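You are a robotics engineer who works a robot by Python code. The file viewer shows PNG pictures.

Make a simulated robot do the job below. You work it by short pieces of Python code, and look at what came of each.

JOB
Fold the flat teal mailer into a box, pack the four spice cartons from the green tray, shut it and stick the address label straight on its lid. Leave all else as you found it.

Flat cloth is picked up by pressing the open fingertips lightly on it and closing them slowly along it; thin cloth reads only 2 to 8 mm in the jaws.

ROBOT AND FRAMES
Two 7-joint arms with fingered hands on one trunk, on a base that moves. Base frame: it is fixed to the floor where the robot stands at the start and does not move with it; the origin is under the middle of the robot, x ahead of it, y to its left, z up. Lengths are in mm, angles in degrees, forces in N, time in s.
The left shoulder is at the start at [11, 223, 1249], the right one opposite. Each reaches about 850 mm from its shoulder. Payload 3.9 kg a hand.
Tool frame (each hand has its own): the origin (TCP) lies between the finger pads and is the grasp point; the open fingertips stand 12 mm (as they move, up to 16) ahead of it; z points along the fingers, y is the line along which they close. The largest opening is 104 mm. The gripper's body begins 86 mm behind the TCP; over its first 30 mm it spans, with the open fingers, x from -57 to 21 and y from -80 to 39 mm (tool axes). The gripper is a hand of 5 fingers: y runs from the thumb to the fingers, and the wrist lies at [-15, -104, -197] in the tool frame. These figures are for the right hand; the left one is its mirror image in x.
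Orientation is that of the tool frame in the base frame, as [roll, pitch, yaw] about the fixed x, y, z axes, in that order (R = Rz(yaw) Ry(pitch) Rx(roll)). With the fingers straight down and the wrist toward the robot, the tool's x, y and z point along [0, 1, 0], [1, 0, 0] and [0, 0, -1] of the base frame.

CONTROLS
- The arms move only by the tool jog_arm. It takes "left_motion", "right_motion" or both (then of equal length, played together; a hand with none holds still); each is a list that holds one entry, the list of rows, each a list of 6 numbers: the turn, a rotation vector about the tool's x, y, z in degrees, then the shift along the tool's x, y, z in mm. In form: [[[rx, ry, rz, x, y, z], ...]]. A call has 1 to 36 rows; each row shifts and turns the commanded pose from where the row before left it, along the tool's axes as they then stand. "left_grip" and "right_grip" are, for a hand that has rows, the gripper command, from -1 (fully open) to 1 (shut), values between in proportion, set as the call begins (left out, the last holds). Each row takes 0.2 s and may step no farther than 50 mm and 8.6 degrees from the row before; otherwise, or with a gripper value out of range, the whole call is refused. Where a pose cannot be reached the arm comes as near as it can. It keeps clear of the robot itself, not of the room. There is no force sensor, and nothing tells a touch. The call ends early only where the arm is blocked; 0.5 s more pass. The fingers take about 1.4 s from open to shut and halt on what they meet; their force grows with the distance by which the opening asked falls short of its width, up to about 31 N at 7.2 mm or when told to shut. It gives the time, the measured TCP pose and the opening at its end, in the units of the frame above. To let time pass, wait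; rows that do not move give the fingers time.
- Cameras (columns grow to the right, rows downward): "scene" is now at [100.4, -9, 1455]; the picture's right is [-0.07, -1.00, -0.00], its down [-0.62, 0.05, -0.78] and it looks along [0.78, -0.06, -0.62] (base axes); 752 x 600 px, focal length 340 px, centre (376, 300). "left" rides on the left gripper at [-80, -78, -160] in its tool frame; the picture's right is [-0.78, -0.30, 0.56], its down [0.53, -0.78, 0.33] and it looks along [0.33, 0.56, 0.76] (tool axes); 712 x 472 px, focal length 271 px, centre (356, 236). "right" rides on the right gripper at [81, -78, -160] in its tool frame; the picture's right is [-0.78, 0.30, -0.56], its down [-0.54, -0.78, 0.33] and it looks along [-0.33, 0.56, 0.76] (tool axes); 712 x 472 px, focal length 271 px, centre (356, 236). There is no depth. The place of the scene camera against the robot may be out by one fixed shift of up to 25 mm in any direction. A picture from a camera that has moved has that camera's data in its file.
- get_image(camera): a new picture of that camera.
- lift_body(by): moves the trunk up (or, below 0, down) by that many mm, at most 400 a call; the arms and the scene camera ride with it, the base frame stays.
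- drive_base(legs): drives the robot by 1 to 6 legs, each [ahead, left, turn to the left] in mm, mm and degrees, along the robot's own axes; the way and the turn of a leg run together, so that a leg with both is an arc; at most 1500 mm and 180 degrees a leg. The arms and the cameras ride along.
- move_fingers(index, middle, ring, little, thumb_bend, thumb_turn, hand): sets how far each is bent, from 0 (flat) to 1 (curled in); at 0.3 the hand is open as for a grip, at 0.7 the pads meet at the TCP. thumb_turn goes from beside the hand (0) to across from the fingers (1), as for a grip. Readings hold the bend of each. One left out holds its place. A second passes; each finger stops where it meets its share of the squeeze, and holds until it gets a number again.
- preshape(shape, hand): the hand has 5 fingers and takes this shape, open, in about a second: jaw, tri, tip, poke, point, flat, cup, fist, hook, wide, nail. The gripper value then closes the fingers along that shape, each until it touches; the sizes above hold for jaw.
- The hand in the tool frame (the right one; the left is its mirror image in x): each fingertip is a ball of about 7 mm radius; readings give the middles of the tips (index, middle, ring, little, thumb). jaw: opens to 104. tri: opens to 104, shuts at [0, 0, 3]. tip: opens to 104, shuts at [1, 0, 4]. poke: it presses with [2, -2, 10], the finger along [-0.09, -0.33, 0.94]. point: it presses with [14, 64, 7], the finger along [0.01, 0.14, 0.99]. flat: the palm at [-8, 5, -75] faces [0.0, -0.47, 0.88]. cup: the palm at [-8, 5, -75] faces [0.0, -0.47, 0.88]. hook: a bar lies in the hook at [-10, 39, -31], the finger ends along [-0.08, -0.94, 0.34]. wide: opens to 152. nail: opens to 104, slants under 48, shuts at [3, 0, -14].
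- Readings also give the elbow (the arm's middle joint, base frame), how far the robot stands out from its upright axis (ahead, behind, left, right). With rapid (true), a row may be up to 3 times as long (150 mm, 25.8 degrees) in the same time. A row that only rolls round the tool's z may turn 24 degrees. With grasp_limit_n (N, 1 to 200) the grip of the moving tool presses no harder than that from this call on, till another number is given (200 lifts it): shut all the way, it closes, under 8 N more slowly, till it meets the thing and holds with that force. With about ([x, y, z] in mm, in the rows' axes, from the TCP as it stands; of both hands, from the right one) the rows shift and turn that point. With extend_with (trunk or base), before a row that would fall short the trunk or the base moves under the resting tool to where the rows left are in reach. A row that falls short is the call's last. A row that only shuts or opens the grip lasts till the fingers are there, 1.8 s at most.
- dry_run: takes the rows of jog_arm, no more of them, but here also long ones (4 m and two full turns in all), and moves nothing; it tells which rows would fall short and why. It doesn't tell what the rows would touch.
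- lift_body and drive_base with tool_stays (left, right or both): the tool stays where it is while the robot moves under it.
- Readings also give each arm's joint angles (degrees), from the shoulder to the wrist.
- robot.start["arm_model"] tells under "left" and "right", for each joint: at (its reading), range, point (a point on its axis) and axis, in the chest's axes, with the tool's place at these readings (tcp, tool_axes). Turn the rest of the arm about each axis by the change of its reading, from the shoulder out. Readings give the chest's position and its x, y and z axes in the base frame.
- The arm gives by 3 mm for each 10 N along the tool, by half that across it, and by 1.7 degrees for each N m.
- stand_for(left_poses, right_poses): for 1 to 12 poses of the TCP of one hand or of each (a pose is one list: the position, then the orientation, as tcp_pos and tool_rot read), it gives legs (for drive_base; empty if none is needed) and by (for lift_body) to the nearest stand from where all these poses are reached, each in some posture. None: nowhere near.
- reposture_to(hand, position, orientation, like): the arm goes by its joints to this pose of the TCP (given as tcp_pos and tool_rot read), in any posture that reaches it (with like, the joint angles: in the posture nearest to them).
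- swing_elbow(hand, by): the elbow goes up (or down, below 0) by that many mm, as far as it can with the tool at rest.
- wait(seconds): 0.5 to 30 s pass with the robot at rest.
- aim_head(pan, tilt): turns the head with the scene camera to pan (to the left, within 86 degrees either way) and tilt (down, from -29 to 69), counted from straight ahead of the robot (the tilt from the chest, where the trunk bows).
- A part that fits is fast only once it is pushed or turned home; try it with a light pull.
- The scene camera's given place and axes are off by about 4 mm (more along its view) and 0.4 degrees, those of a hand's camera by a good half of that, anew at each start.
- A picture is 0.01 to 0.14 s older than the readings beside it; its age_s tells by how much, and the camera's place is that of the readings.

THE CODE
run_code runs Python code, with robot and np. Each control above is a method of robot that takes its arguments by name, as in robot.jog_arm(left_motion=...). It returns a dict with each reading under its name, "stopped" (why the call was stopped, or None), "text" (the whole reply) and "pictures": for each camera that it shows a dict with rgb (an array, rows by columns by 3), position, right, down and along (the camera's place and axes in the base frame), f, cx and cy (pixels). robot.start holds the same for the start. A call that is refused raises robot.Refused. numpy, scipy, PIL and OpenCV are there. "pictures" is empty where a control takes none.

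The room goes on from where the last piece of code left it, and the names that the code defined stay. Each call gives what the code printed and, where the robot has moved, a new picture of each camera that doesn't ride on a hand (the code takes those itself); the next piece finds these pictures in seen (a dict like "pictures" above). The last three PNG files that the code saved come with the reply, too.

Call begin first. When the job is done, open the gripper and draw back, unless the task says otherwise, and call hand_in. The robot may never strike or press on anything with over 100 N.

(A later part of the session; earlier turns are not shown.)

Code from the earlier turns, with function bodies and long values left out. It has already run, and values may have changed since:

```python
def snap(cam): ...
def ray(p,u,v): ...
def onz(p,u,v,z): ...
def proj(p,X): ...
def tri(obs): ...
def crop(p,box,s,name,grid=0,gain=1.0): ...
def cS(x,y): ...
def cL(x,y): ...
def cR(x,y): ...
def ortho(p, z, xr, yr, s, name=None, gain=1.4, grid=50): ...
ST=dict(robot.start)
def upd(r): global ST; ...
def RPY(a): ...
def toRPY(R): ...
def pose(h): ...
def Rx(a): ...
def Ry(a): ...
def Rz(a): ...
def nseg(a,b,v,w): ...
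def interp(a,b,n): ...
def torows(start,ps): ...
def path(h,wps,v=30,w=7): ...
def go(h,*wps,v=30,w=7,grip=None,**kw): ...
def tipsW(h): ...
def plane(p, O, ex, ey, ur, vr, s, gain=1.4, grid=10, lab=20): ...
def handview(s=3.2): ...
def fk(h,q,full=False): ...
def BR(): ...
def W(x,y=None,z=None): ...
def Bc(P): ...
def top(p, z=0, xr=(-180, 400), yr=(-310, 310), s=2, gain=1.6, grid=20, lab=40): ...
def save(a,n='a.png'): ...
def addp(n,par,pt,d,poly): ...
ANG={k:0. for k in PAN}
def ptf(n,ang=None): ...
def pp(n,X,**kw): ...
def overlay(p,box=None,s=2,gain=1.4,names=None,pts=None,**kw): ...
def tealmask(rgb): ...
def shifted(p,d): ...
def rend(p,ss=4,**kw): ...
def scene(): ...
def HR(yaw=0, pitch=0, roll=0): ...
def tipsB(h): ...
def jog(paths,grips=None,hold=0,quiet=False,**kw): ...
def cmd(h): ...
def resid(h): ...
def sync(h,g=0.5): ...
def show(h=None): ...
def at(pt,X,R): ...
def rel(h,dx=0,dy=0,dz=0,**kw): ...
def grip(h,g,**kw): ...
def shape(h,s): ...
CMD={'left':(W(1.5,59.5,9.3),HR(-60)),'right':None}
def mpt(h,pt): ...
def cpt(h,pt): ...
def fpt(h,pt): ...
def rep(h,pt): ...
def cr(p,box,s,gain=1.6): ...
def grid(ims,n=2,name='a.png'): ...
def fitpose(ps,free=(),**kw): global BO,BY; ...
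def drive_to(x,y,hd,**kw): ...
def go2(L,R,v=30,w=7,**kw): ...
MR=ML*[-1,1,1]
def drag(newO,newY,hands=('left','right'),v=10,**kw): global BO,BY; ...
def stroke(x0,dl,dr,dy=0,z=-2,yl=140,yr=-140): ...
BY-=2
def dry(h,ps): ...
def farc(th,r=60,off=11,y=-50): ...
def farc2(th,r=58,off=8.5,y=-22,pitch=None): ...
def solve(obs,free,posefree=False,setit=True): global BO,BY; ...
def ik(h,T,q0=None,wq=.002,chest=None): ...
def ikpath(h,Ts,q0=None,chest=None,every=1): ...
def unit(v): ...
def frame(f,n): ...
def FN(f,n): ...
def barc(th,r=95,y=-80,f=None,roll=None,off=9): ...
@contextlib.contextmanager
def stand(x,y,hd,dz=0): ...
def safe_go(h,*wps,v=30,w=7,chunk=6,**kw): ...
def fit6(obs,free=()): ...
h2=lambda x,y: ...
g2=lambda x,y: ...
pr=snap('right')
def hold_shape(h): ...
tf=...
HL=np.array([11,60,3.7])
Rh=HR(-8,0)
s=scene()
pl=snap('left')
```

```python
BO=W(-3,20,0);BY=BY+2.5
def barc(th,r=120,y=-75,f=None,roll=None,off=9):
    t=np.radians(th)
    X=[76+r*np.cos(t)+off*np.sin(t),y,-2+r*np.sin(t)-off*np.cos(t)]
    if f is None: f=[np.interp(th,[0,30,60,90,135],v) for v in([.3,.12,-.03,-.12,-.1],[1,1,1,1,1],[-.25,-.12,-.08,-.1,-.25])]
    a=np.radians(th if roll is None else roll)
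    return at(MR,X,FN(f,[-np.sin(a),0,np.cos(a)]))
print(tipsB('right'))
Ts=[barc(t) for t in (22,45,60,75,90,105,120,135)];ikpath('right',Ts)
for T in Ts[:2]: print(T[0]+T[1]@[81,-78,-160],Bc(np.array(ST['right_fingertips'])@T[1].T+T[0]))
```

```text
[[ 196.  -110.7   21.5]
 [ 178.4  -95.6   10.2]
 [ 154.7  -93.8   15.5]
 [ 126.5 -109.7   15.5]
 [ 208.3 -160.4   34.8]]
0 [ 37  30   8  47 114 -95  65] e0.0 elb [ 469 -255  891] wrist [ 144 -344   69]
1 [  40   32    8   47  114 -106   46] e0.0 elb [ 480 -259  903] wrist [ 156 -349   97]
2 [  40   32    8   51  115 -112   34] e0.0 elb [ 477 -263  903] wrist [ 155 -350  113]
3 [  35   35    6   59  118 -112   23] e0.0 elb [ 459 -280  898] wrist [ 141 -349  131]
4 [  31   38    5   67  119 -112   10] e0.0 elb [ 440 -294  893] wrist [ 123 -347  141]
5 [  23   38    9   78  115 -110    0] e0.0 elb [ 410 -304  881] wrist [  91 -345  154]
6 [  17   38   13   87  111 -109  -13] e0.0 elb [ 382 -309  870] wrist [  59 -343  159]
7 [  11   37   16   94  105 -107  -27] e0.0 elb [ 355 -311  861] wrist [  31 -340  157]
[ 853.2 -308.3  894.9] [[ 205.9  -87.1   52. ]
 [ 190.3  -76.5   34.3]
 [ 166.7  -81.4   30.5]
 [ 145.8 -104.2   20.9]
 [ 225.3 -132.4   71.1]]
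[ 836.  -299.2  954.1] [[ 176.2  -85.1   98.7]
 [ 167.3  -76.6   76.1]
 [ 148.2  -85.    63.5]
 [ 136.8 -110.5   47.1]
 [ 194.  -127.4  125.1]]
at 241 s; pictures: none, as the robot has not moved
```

```python
safe_go('right',barc(30,r=112),barc(45),v=10,w=5)
show('left');print(tipsB('left'),tipsB('right'),ST['right_fingertips'])
s=scene();pl=snap('left');save(overlay(s,(150,100,700,450),2,B=45));save(overlay(pl,s=2,B=45),'b.png')
```

```text
right [ 113.6 -137.2  149.9] err [-0.  -0.9  1.2] [-0.1 -0.2 -0.1] w 0.0 J [  40   32    8   49  115 -106   46] elb [ 479 -262  900]
left [-48.  -12.1   9.4] err [ 2.5 -1.8  5.7] [-0.3 -1.7 -0.4] w 45.3 J [ 67   1 -88 103  26 -84  71] elb [468 360 963]
[[  7.2 -29.8   8. ]
 [ 10.3 -12.    5.1]
 [ 15.8   4.2  11.1]
 [ 14.3  23.6  28.8]
 [ -1.9 -62.5  57.9]] [[ 177.9  -85.4   98.9]
 [ 167.6  -77.6   77.5]
 [ 148.6  -86.1   64.8]
 [ 129.3 -110.7   54.8]
 [ 194.1 -128.5  126.6]] [[11.0, 94.0, -21.4], [-11.1, 105.6, -20.9], [-33.8, 97.0, -23.0], [-55.5, 75.4, -35.1], [40.4, 57.0, -47.0]]
at 245 s; pictures: scene, a.png, b.png
```

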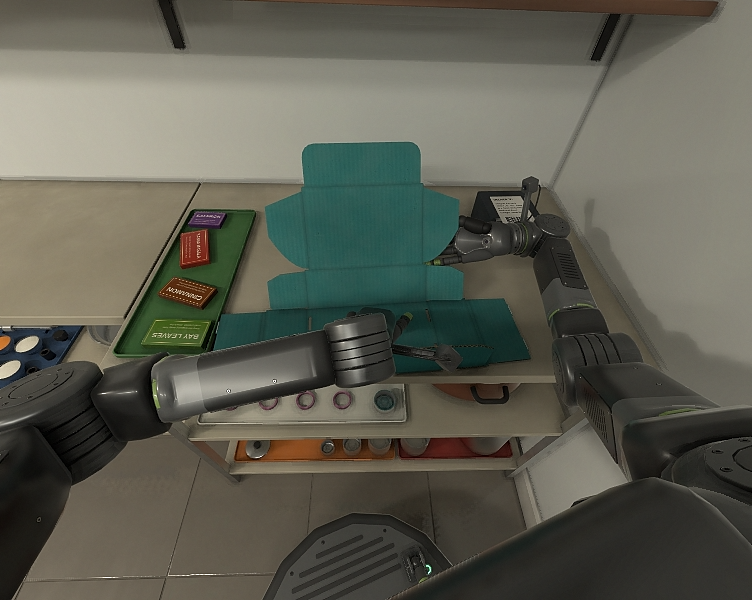

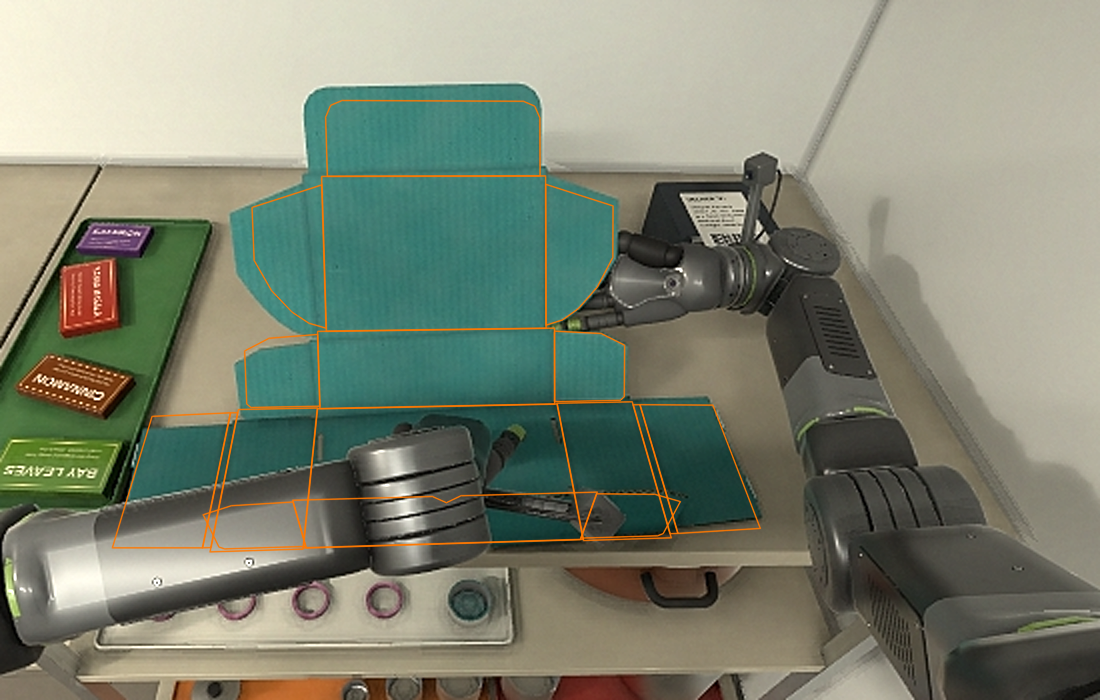

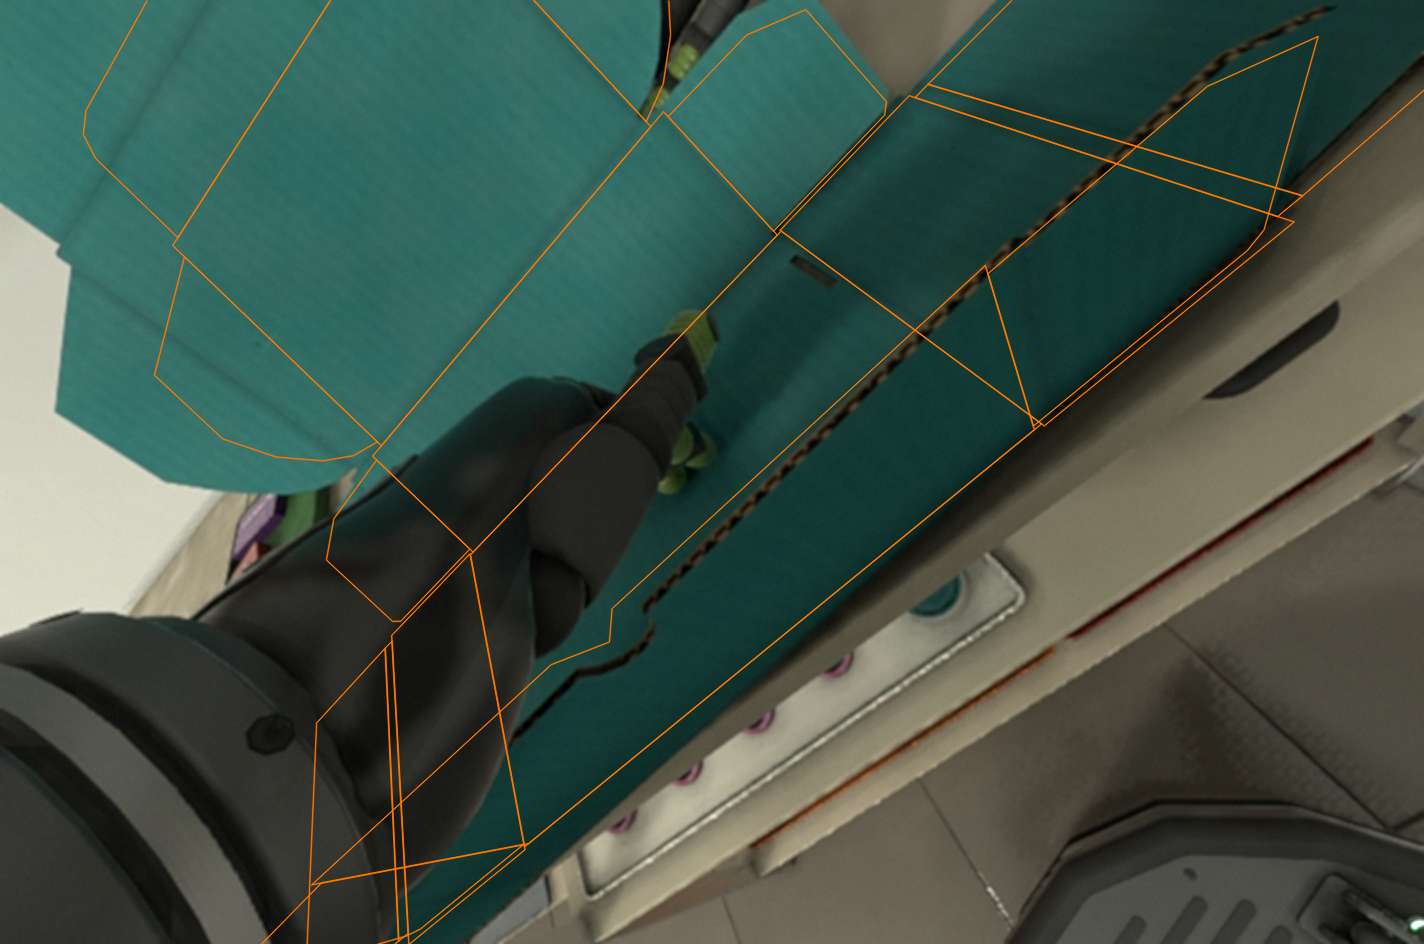

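```python
ANG['B']=45;ANG['lid']=5
g3=lambda x,y:(150+x/2,100+y/2)
solve([(pl,h2(813,271),'floor',(40.5,-113.5)),(s,g3(321,446),'floor',(40.5,113.5)),(s,g3(555,429),'floor',(40.5,-113.5)),(s,g3(708,397),'Ir',(70.5,-278)),(s,g3(760,518),'Ir',(-70.5,-278)),
 (s,g3(230,213),'Wl',(271,175.5)),(s,g3(617,199),'Wr',(271,-175.5)),(pl,h2(650,120),'lid',(153,-110)),(pl,h2(56,411),'Wl',(271,175.5))],['B','lid'],posefree=True)
safe_go('right',*[barc(t,r=105) for t in(60,75,90,100)],v=12,w=6)
show('left')
s=scene();pl=snap('left');save(overlay(s,(150,100,700,450),2,B=97));save(overlay(pl,s=2,B=97),'b.png')
```

```text
{'B': 49.9, 'lid': 11.9} [644.2  18.8 785. ] -2.65 res [-0.3 -0.7  0.1  0.   1.1  1.1  0.7  0.6  1.8  0.4  1.3  0.2  0.7  0.8 -3.4  1.1 -0.1 -0.3]
right [  -8.6 -156.3  112.4] err [-1.  -2.   2.5] [ 0.2 -0.3 -0.1] w 0.0 J [  29   47   -9   70  127 -106   -6] elb [ 428 -334  918]
left [-43.   -6.4   8.8] err [ 3.2 -1.5  5.1] [-0.1 -1.3  0. ] w 45.1 J [ 68   1 -89 102  27 -84  72] elb [470 362 966]
at 248 s; pictures: scene, a.png, b.png
```

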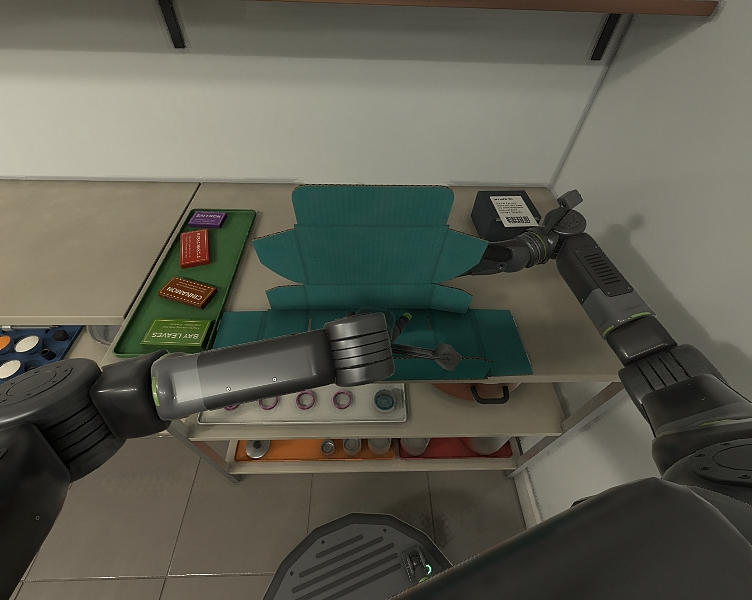

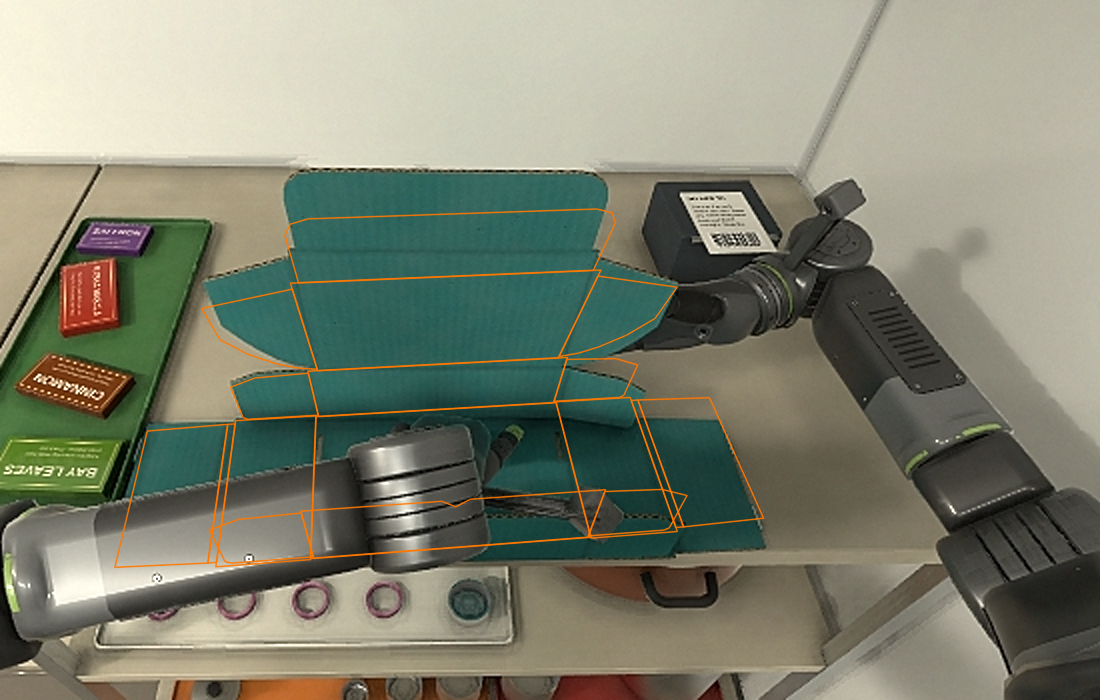

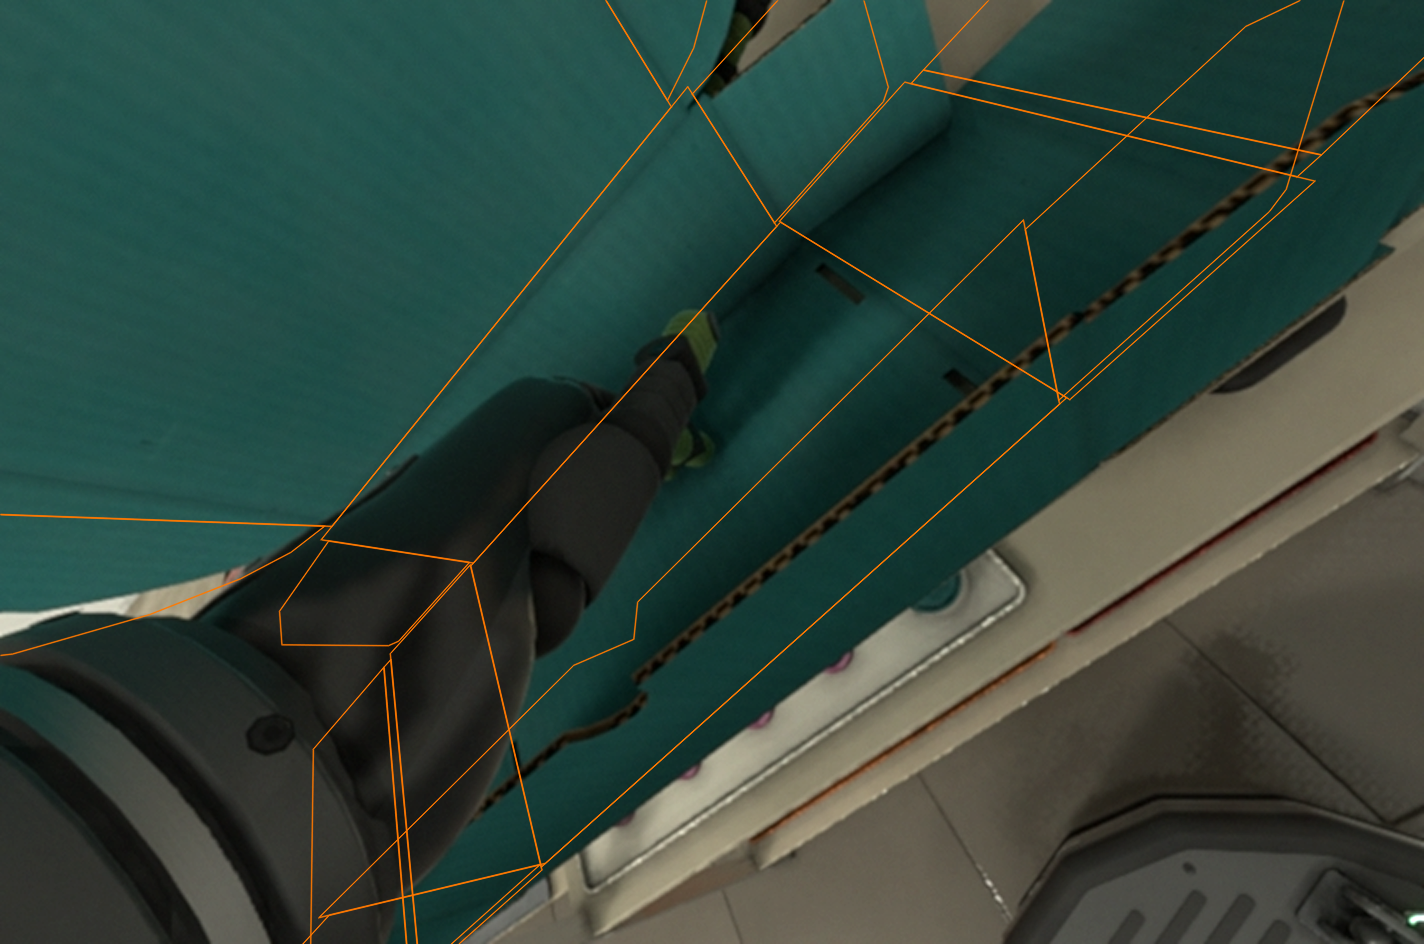

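```python
ANG['B']=92;ANG['lid']=8
solve([(pl,h2(840,284),'floor',(40.5,-113.5)),(s,g3(320,449),'floor',(40.5,113.5)),(s,g3(559,444),'floor',(40.5,-113.5)),(s,g3(722,419),'Ir',(70.5,-278)),(s,g3(765,549),'Ir',(-70.5,-278)),(s,g3(141,423),'Il',(70.5,278)),
 (s,g3(205,281),'Wl',(271,175.5)),(s,g3(678,286),'Wr',(271,-175.5)),(pl,h2(690,107),'lid',(153,-110)),(s,g3(450,170),'T',(370.5,-80),(370.5,80))],['B','lid'],posefree=True)
print(tipsB('right'),tipsB('left'))
def barc3(th,r=85,y=-35,tilt=.25):
    t=np.radians(th);n=np.array([-np.sin(t),0,np.cos(t)]);rad=np.array([np.cos(t),0,np.sin(t)])
    f=np.array([0,1,0])+tilt*n-.12*rad
    return barc(th,r=r,y=y,f=f,roll=th-8)
ikpath('right',[barc3(t) for t in(90,105,120,135)]);
```

```text
{'B': 94.2, 'lid': 4.7} [633.2  24.  785. ] -6.54 res [-0.6 -0.6 -0.3 -0.1 -0.   1.4 -1.3  1.   0.6  0.3  4.3  1.  -0.8 -0.3 -0.5 -2.4  0.2  1.   1.3]
[[  77.   -84.9  128.7]
 [  81.6  -76.1  105.8]
 [  86.   -88.5   84.9]
 [  90.  -115.5   66.4]
 [  72.5 -127.6  162.4]] [[ 25.4 -28.4   7.2]
 [ 32.5 -12.8   5.9]
 [ 32.3   4.8  10.1]
 [ 32.2  23.6  28.6]
 [ 16.6 -62.6  56.8]]
0 [  35   41  -15   63  129 -107   10] e0.0 elb [ 452 -303  911] wrist [ 156 -300  110]
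1 [  27   44  -11   75  125 -101    0] e0.0 elb [ 422 -323  905] wrist [ 125 -300  127]
2 [ 19  46  -6  86 119 -95 -11] e0.0 elb [ 390 -338  899] wrist [  90 -300  135]
3 [ 10  46  -1  94 113 -89 -23] e0.0 elb [ 358 -346  892] wrist [  54 -300  134]
at 248 s; pictures: none, as the robot has not moved
```

```python
safe_go('right',barc(80,r=105),barc(60,r=105),barc(42,r=105,y=-70),v=15,w=6)
rel('left',dz=15,quiet=True)
Rh=HR(-5,0)
go('left',at(HL,[4,-22,18],Rh),at(HL,[4,-22,-1],Rh),v=15)
s=scene();pl=snap('left');save(overlay(s,(150,100,700,450),2,B=50,lid=0));save(overlay(pl,s=2,B=50,lid=0),'b.png')
```

```text
right [ 107.3 -129.9  138.3] err [-1.8  0.3  1.7] [ 0.1 -0.1 -0.2] w 0.0 J [ 30  44 -13  61 140 -89  43] elb [ 433 -318  910]
left [-57.  -30.1   8. ] err [-0.3 -2.4  5.3] [ 0.1 -1.4  0.2] w 44.9 J [ 66  -2 -91 104  24 -91  79] elb [468 340 958]
at 254 s; pictures: scene, a.png, b.png
```

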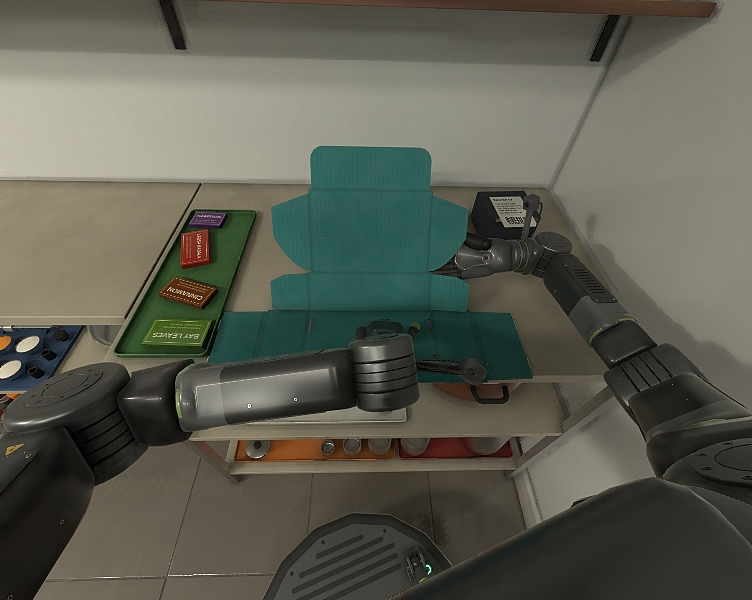

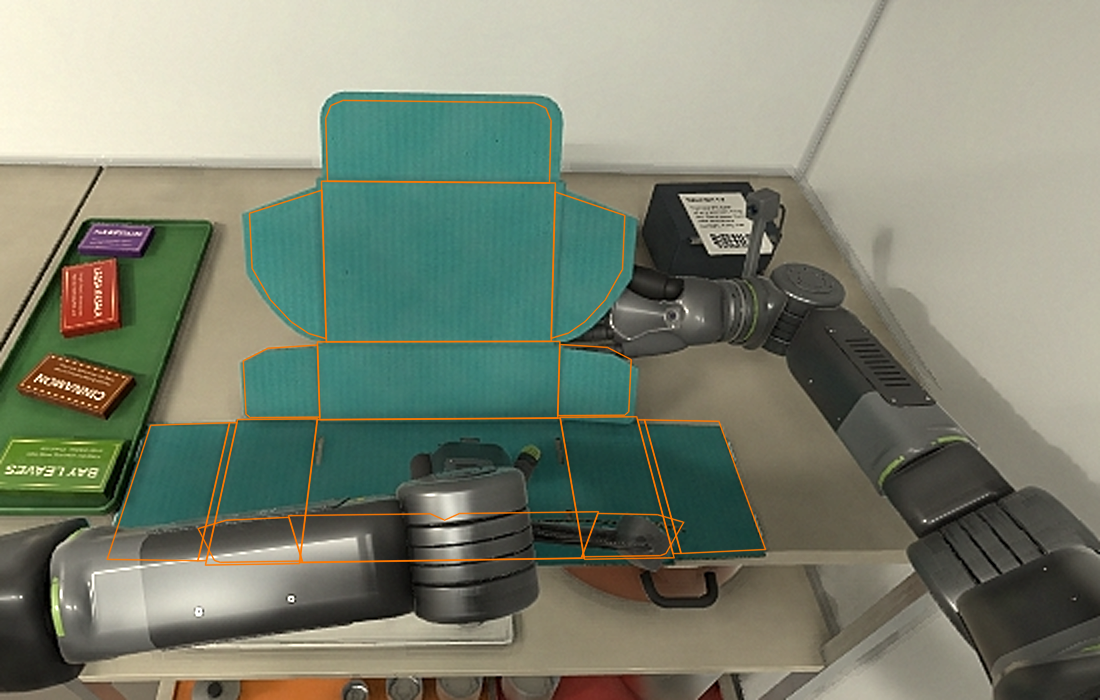

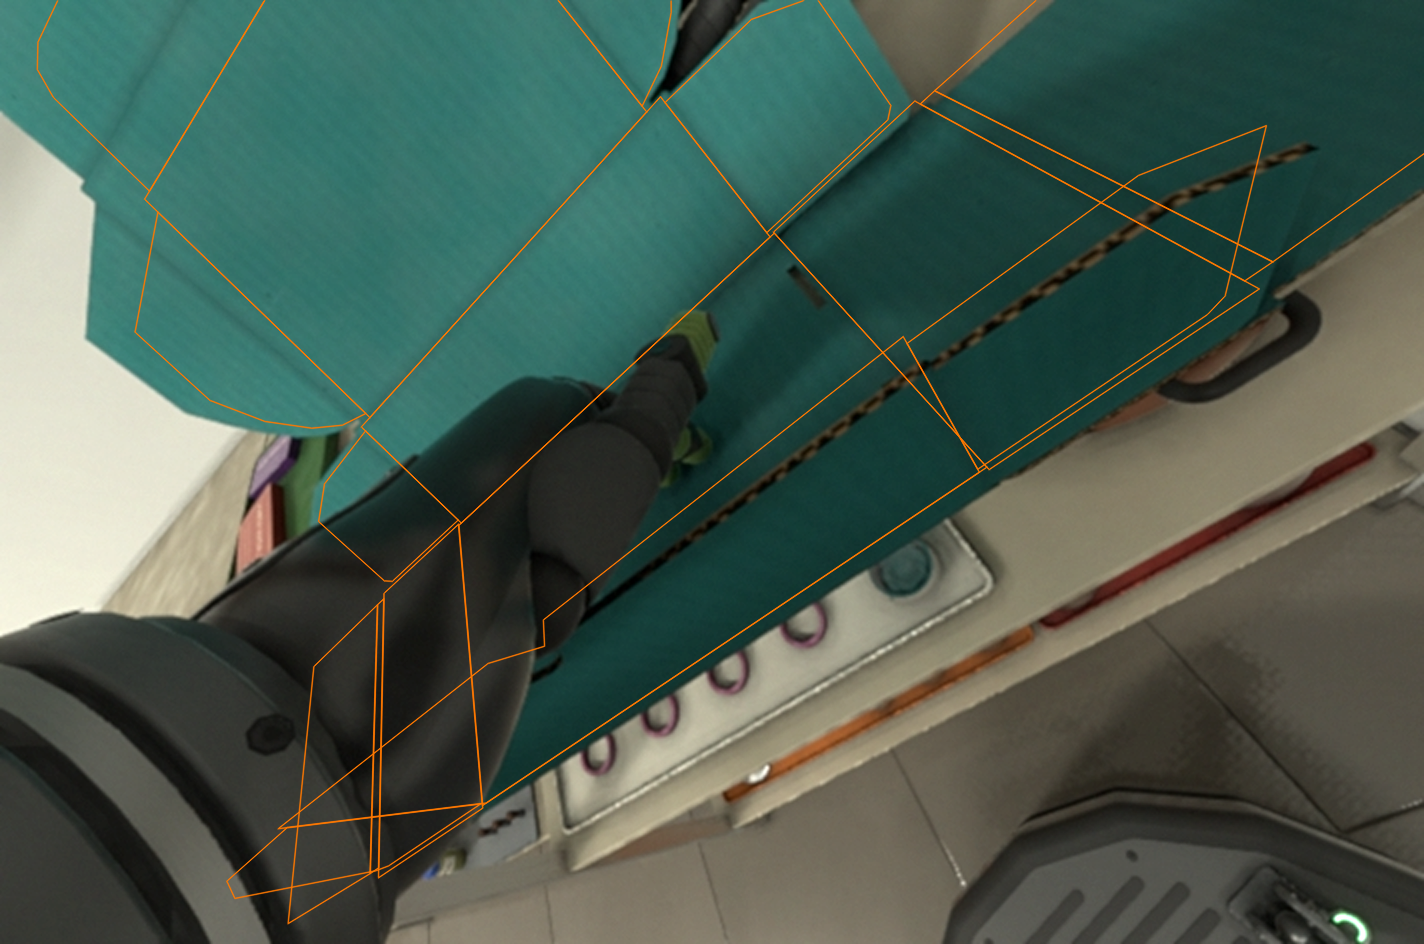

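```python
BO=W(-2,0,0)
rel('left',dz=-1.5,quiet=True)
safe_go('right',barc(55,r=100,y=-60),barc3(75,r=92,y=-45,tilt=.12),barc3(90),barc3(105),barc3(117),barc3(128),v=18,w=7,chunk=12)
show('left');print(tipsB('right'),tipsB('left'))
s=scene();pl=snap('left');save(overlay(s,(150,100,700,450),2,B=125,lid=0));save(overlay(pl,s=2,B=125,lid=0),'b.png')
```

```text
right [ -39.  -119.6   63.8] err [-2.  -0.2  4.8] [ 0.2 -0.8 -0.3] w 0.0 J [ 13  49  -4  93 119 -89 -18] elb [ 369 -350  907]
left [-52.9 -29.5   4.8] err [ 1.8 -1.8  3.6] [ 0.1 -1.6  0.1] w 46.3 J [ 66  -2 -91 104  23 -90  79] elb [464 341 958]
[[ 17.3 -43.8  97.7]
 [ 29.  -36.9  76. ]
 [ 36.8 -49.1  57.3]
 [ 47.8 -77.4  41.9]
 [  0.5 -84.7 129.1]] [[  1.5 -40.7   2.1]
 [  5.1 -23.1   4. ]
 [  8.7  -6.6   6.5]
 [  7.   12.2  24.9]
 [ -1.8 -75.   53.1]]
at 259 s; pictures: scene, a.png, b.png
```

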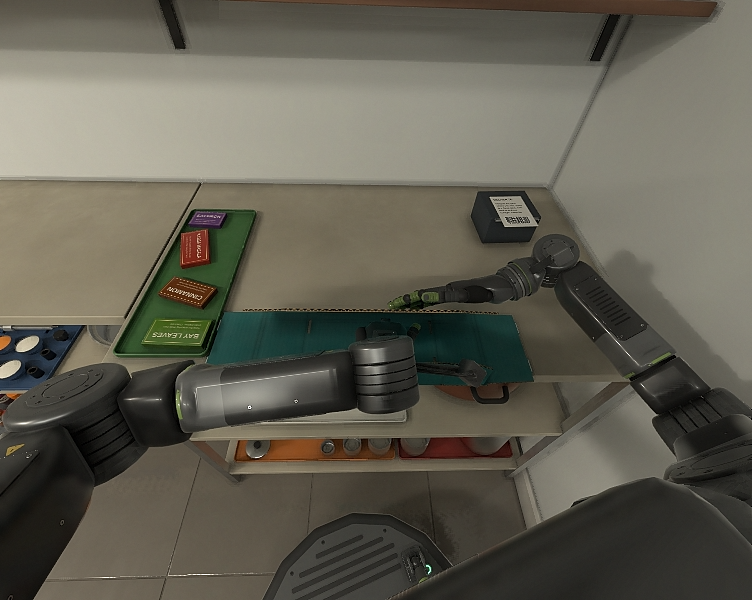

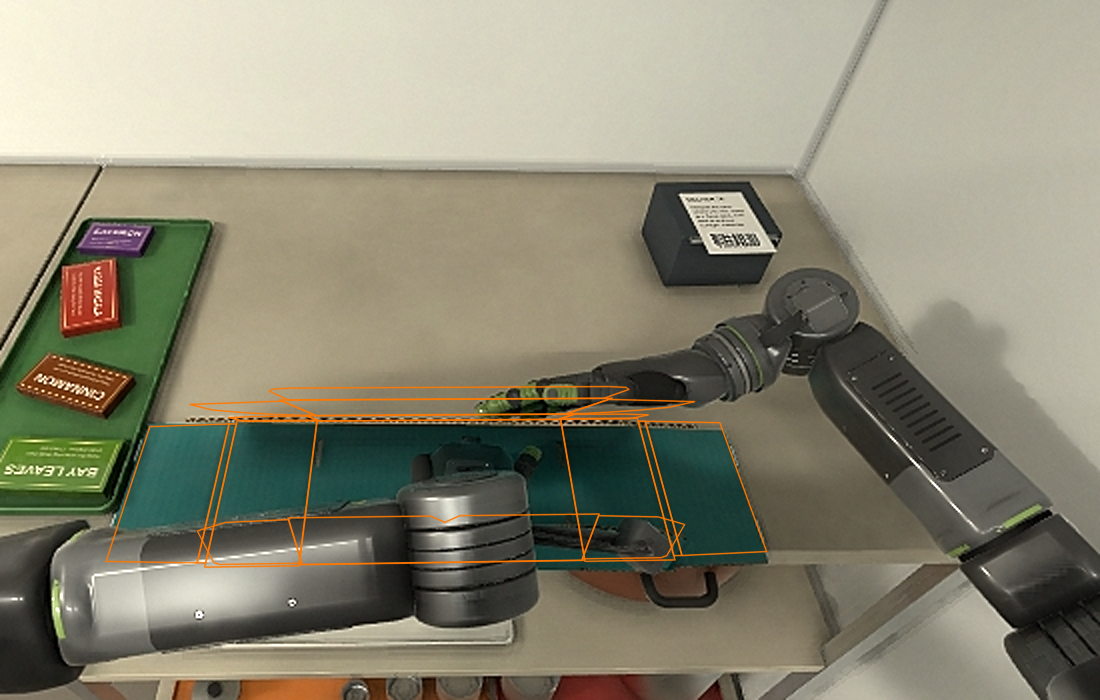

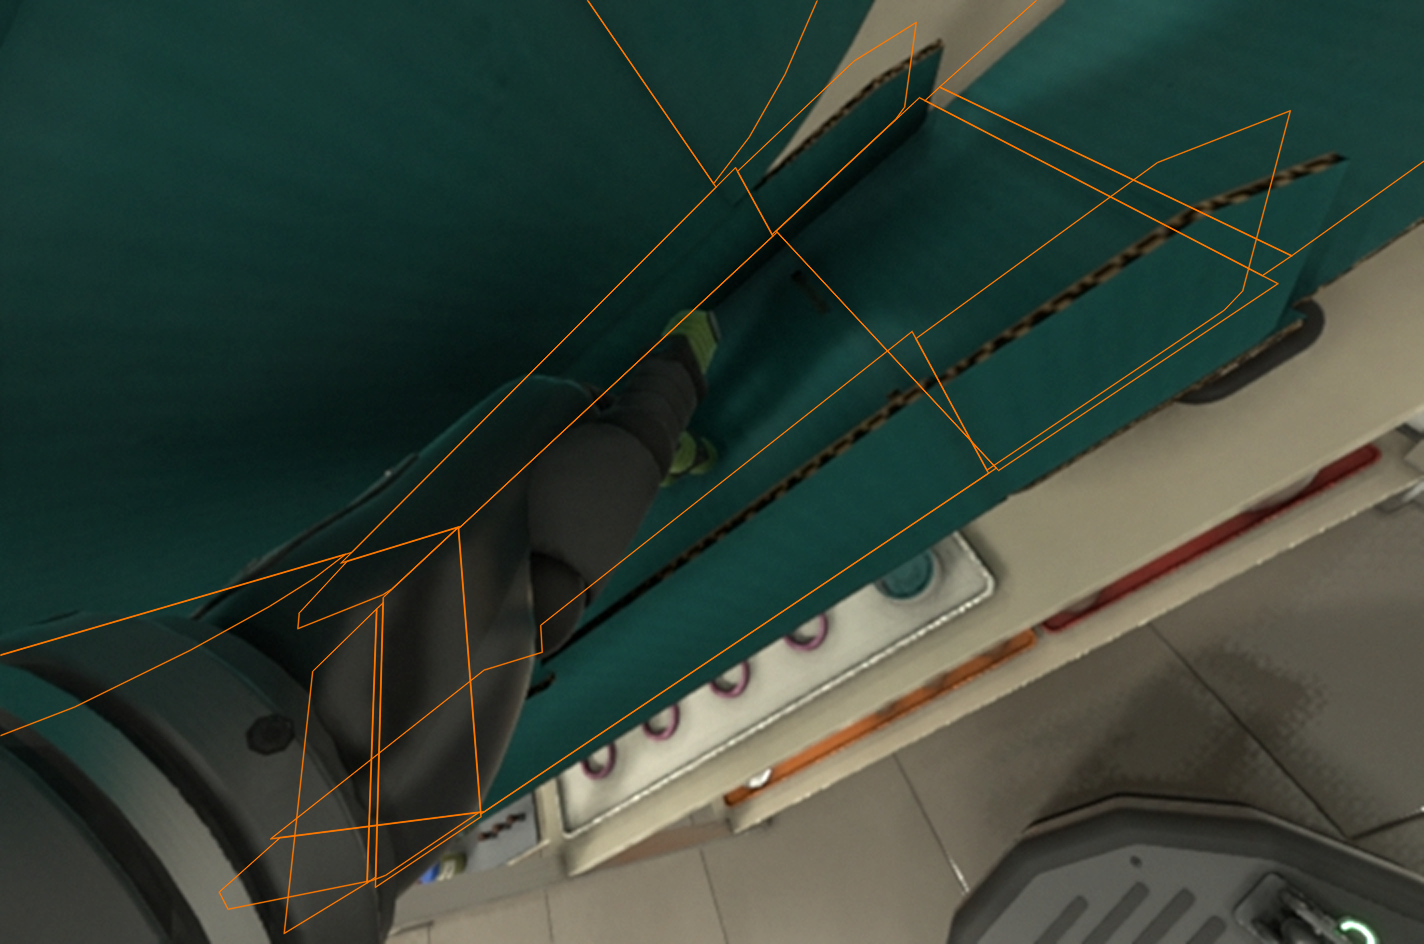

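```python
BO=W(-2,0,0)
safe_go('right',barc3(136,r=78),v=10)
pl0=snap('left');show('left')
safe_go('right',barc3(120),barc3(100),barc3(85,r=92),barc3(72,r=100,y=-60,tilt=.15),v=18,chunk=12)
s=scene();pl=snap('left');save(overlay(s,(150,100,700,450),2,B=90,lid=0));grid([overlay(pl0,s=1,B=135,lid=0),overlay(pl,s=1,B=90,lid=0)],2,'b.png')
```

```text
right [ -39.7 -119.4   40.9] err [-0.4 -0.   3.1] [ 0.8 -0.9 -0. ] w 0.0 J [  9  48  -2  95 115 -86 -26] elb [ 353 -353  900]
left [-49.5 -30.8   6.5] err [ 3.2 -3.1  5.3] [-0.3 -1.8 -0.3] w 45.1 J [ 66  -2 -91 104  23 -90  79] elb [464 341 958]
right [  57.9 -140.3  141. ] err [-2.1 -2.  -0.7] [ 0.  -0.   0.1] w 0.0 J [  35   43  -16   58  137 -106   24] elb [ 455 -309  916]
at 264 s; pictures: scene, a.png, b.png
```

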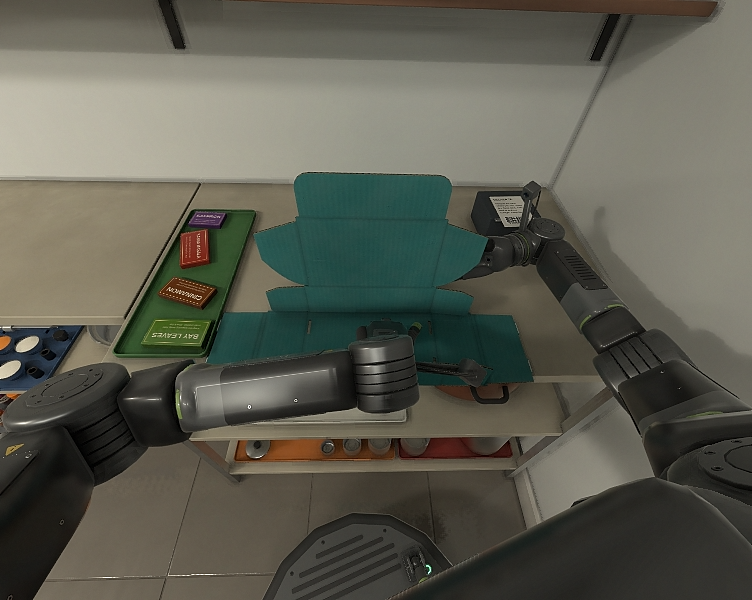

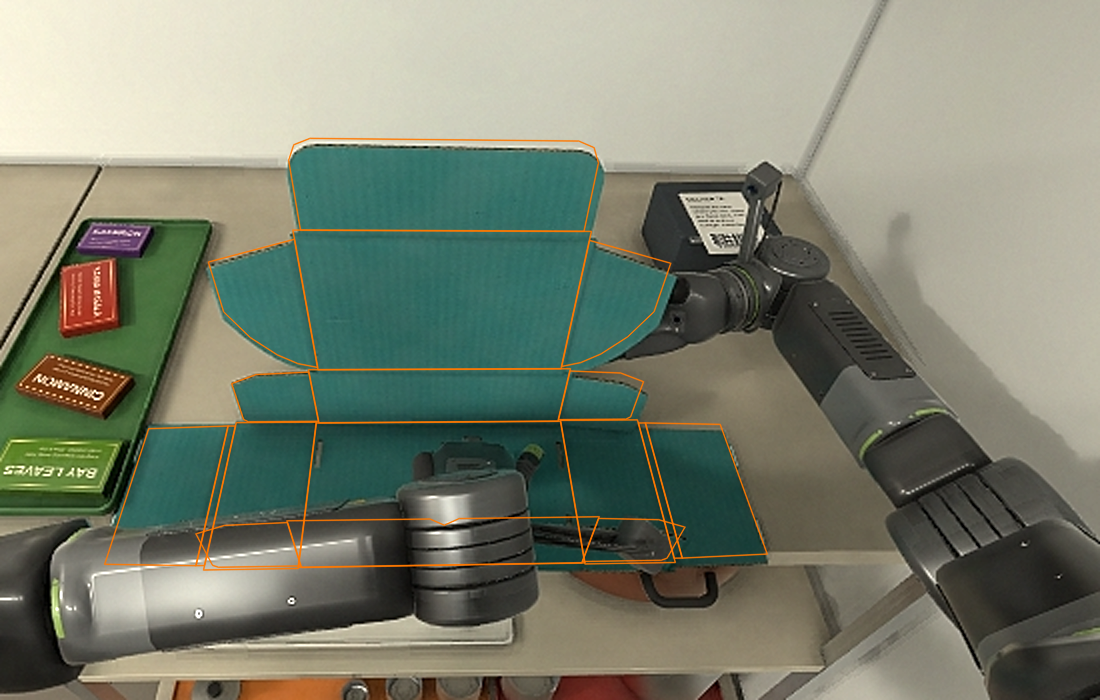

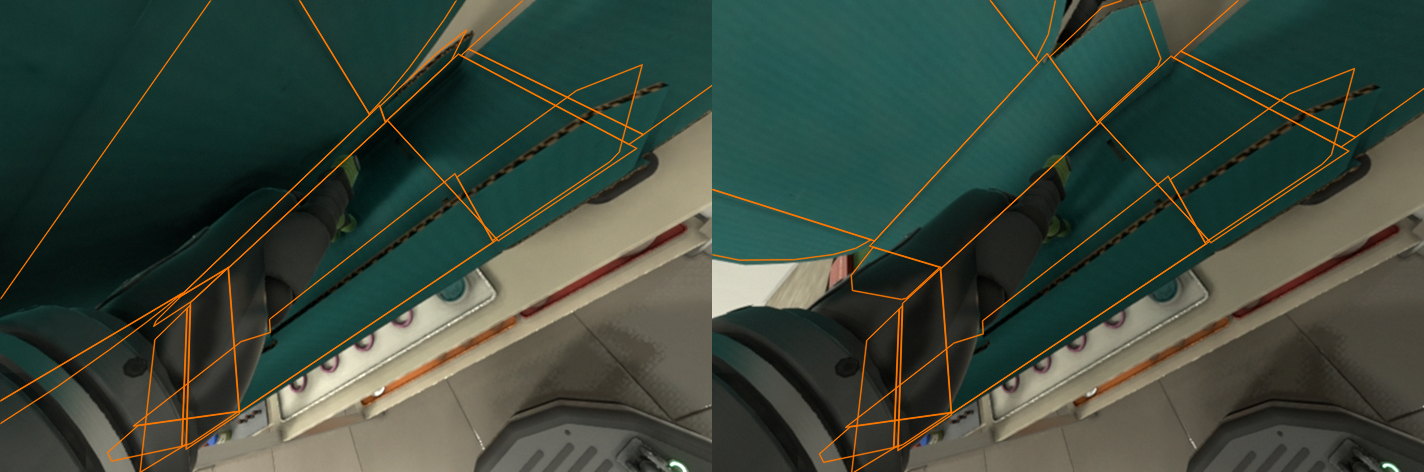

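```python
ANG.update(B=90,lid=0,Ber=12)
T1=at(MR,[140,-130,110],FN([.35,1,-.15],[-1,0,.2]))
T2=at(MR,[120,-215,120],FN([.9,.75,-.35],[-.5,.6,-.5]))
IR=np.array([6,59,3.]);IL=IR*[-1,1,1]
T3=at(IR,[20,-230,130],HR(25,0))
ps=path('right',[T1,T2,T3]);ikpath('right',ps,every=4)
safe_go('right',T1,T2,T3,v=25)
def one_finger(h):
    shape(h,'flat');upd(robot.move_fingers(index=.3,middle=.95,ring=.95,little=.95,hand=h));print(ST[h+'_fingertips'])
one_finger('right')
rel('left',dz=25,quiet=True)
go('left',at(HL,[10,0,90],HR(-20,0)),at(HL,[10,20,110],HR(-55,0)))
s=scene();pl=snap('left');pr=snap('right');save(overlay(s,(150,100,700,450),2));grid([overlay(pl,s=1),overlay(pr,s=1)],2,'b.png')
```

```text
0 [  30   46  -12   64  137 -100   23] e0.0 elb [ 434 -328  917] wrist [ 147 -346  113]
4 [  3  52  10  88 134 -75  17] e0.0 elb [ 336 -376  916] wrist [  54 -390  144]
8 [-18  51  29 106 118 -61  14] e0.0 elb [ 266 -392  928] wrist [ -18 -400  184]
12 [-31  48  42 121  98 -54  15] e0.0 elb [ 212 -392  938] wrist [ -80 -387  218]
16 [-38  55  53 130  85 -63  18] e0.0 elb [ 220 -417  979] wrist [ -94 -362  287]
20 [-42  61  60 140  72 -75  18] e0.0 elb [ 236 -432 1010] wrist [-119 -318  330]
right [  35.1 -171.7  139.7] err [-3.6  0.5  1.4] [-0.  -0.2 -0. ] w 0.0 J [ -5  56  13  94 135 -68  14] elb [ 318 -390  937]
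Traceback (most recent call last):
  File "code65", line 8, in <module>
    safe_go('right',T1,T2,T3,v=25)
    ~~~~~~~^^^^^^^^^^^^^^^^^^^^^^^
  File "code48", line 13, in safe_go
    show(h);raise RuntimeError('elbow near wall %.0f'%cl)
            ^^^^^^^^^^^^^^^^^^^^^^^^^^^^^^^^^^^^^^^^^^^^^
RuntimeError: elbow near wall 9
at 265 s; pictures: scene
```

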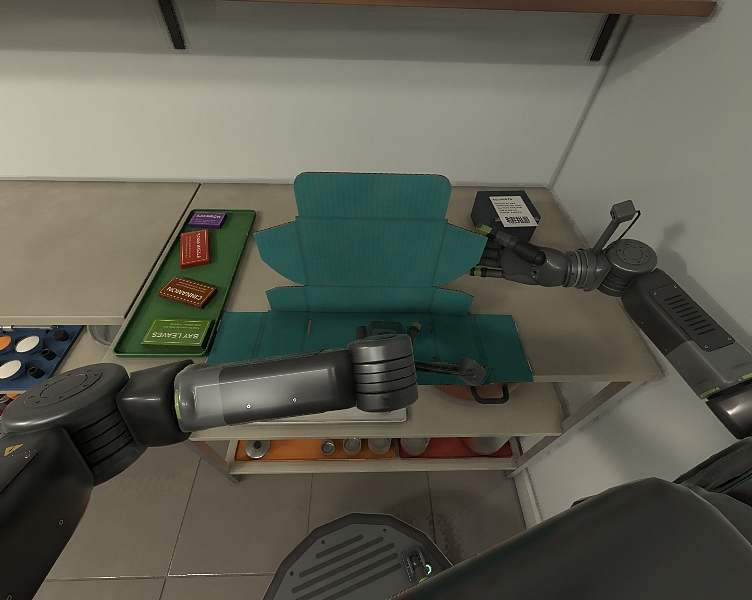

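```python
upd(robot.swing_elbow(hand='right',by=-50));show('right');print(ST['stands out'])
rel('left',dz=25,quiet=True)
go('left',at(HL,[0,0,100],HR(-20,0)),at(HL,[-10,60,120],HR(-40,0)))
def one_finger(h):
    shape(h,'flat');upd(robot.move_fingers(index=.3,middle=.95,ring=.95,little=.95,hand=h));print(ST[h+'_fingertips'])
for stn in [(110,130,5,0),(110,130,5,60),(90,120,10,60)]:
    with stand(*stn):
        print(stn);ikpath('right',[cmd('right'),T2,T3,at(IR,[-90,-170,48],HR(20,-10)),at(IR,[-40,-90,48],HR(70,-10)),at(IR,[88,-170,48],HR(30,-10))])
        ikpath('left',[at(HL,[10,20,4],HR(-55,0))])
```

```text
right [  35.4 -171.8  139.5] err [-3.2  0.4  1.2] [0.  0.  0.2] w 0.0 J [  1  44  21  94 121 -78  22] elb [ 324 -349  889]
[510.0, 401.0, 277.0, 594.0]
left [-62.7  89.8 122.6] err [ 0.3 -0.3 -1.1] [ 0.2 -0.1 -0.2] w 45.0 J [ 77  25 -74 120  60 -74  33] elb [ 442  494 1028]
(110, 130, 5, 0)
0 [ 38  38   2  60 112 -91  15] e0.0 elb [ 333 -285  912] wrist [  38 -395  155]
1 [ 12  39  20  96  89 -71  12] e0.0 elb [ 229 -303  873] wrist [ -78 -389  198]
2 [ 14  62  11 117  67 -83   7] e0.0 elb [ 228 -381  971] wrist [-119 -318  330]
3 [  2  56   5 138  53 -92  28] e0.0 elb [ 194 -367  937] wrist [-201 -233  273]
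4 [ 32  44 -13 110  69 -97 -27] e0.0 elb [ 306 -308  914] wrist [ -63 -215  273]
5 [ 38  42 -11  96  51 -93  -4] e0.0 elb [ 330 -297  921] wrist [ -10 -251  273]
0 [ 69  16 -78  86  65 -56   0] e0.0 elb [408 448 984] wrist [-81 157 205]
(110, 130, 5, 60)
0 [ 38  35   1  50 109 -92   5] e0.0 elb [ 337 -271  964] wrist [  38 -395  155]
1 [ 10  35  19  90  88 -69   2] e0.0 elb [ 219 -285  916] wrist [ -78 -389  198]
2 [  7  55  12 116  60 -79   2] e0.0 elb [ 210 -361  992] wrist [-119 -318  330]
3 [ -5  47   4 134  42 -87  20] e0.0 elb [ 162 -336  955] wrist [-201 -233  273]
4 [ 25  40 -12 107  63 -92 -34] e0.0 elb [ 283 -293  946] wrist [ -63 -215  273]
5 [ 31  37  -8  93  45 -87  -9] e0.0 elb [ 312 -277  950] wrist [ -10 -251  273]
0 [ 65  15 -81  81  63 -49  -3] e0.0 elb [ 398  440 1020] wrist [-81 157 205]
(90, 120, 10, 60)
0 [ 34  39   4  51 111 -91   5] e0.0 elb [ 334 -279  964] wrist [  38 -395  155]
1 [  6  36  24  91  89 -67   3] e0.0 elb [ 217 -293  919] wrist [ -78 -389  198]
2 [  0  56  19 116  60 -78   4] e0.0 elb [ 211 -369  997] wrist [-119 -318  330]
3 [-10  47  10 134  42 -86  22] e0.0 elb [ 165 -344  959] wrist [-201 -233  273]
4 [ 21  42  -7 107  63 -91 -32] e0.0 elb [ 284 -301  950] wrist [ -63 -215  273]
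5 [ 28  40  -4  93  45 -87  -8] e0.0 elb [ 312 -284  952] wrist [ -10 -251  273]
0 [ 65   8 -78  70  68 -50 -14] e0.0 elb [ 363  413 1018] wrist [-81 157 205]
at 269 s; pictures: scene
```

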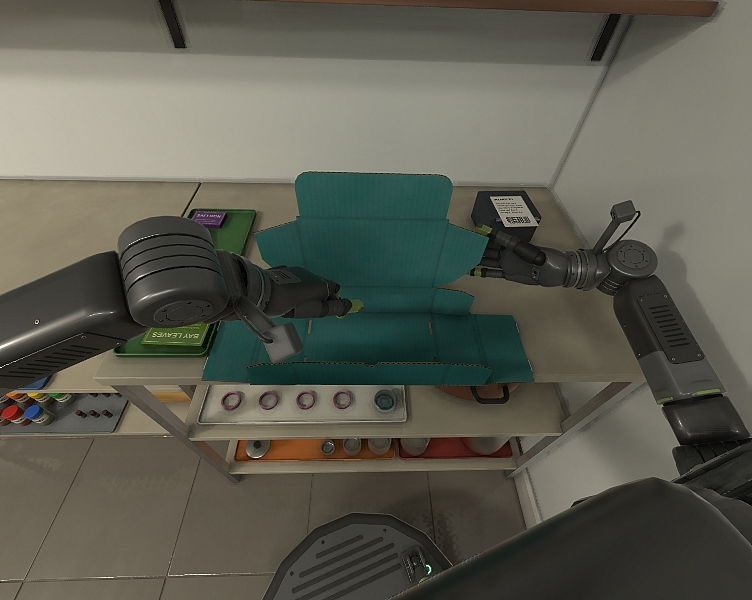

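```python
drive_to(120,150,2,tool_stays='both')
upd(robot.lift_body(by=60,tool_stays='both'));CMD['left']=CMD['right']=None;show()
def wall_cl(e): return e[1]-(-396-0.12*(e[0]-288))
def safe_go(h,*wps,v=30,w=7,chunk=6,quiet=False,**kw):
    ps=path(h,wps,v,w)
    if h=='right':
        q=None
        for T in ps[::2]+ps[-1:]:
            q,e,el=ik(h,T,q)
            if wall_cl(el)<30: raise RuntimeError('plan: elbow %s near wall'%el)
    for i in range(0,len(ps),chunk):
        jog({h:ps[i:i+chunk]},quiet=True,**kw)
        if wall_cl(ST['right_elbow'])<35:
            show(h);raise RuntimeError('elbow near wall')
    if not quiet: show(h)
T2=at(MR,[125,-205,110],FN([.9,.75,-.45],[-.5,.6,-.5]))
T3=at(IR,[90,-205,100],HR(28,-5))
safe_go('right',T2,T3,v=25,chunk=4)
one_finger('right')
s=scene();pl=snap('left');pr=snap('right');save(overlay(s,(150,100,700,450),2));grid([overlay(pl,s=1),overlay(pr,s=1)],2,'b.png')
```

```text
[122.7, 138.2, 1.7] [631.0, 399.0, 406.0, 581.0]
left [-60.7  92.3 119.9] err [0. 0. 0.] [0. 0. 0.] w 45.0 J [ 70  24 -77 104  53 -65  30] elb [ 413  492 1070]
right [  39.3 -169.6  136.9] err [0. 0. 0.] [0. 0. 0.] w 0.0 J [ 42  35  -7  40 111 -94   0] elb [ 344 -256  987]
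right [  39.7 -239.3  109.4] err [-1.4 -1.6  1.3] [0.  0.1 0.3] w 0.0 J [ 36  54 -22  93  62 -74  -4] elb [ 280 -334 1028]
[[7.1, 67.4, -0.8], [-10.6, 40.0, 9.1], [-31.2, 35.7, 5.0], [-56.9, 30.4, -11.3], [40.1, 56.1, -45.8]]
at 284 s; pictures: scene, a.png, b.png
```

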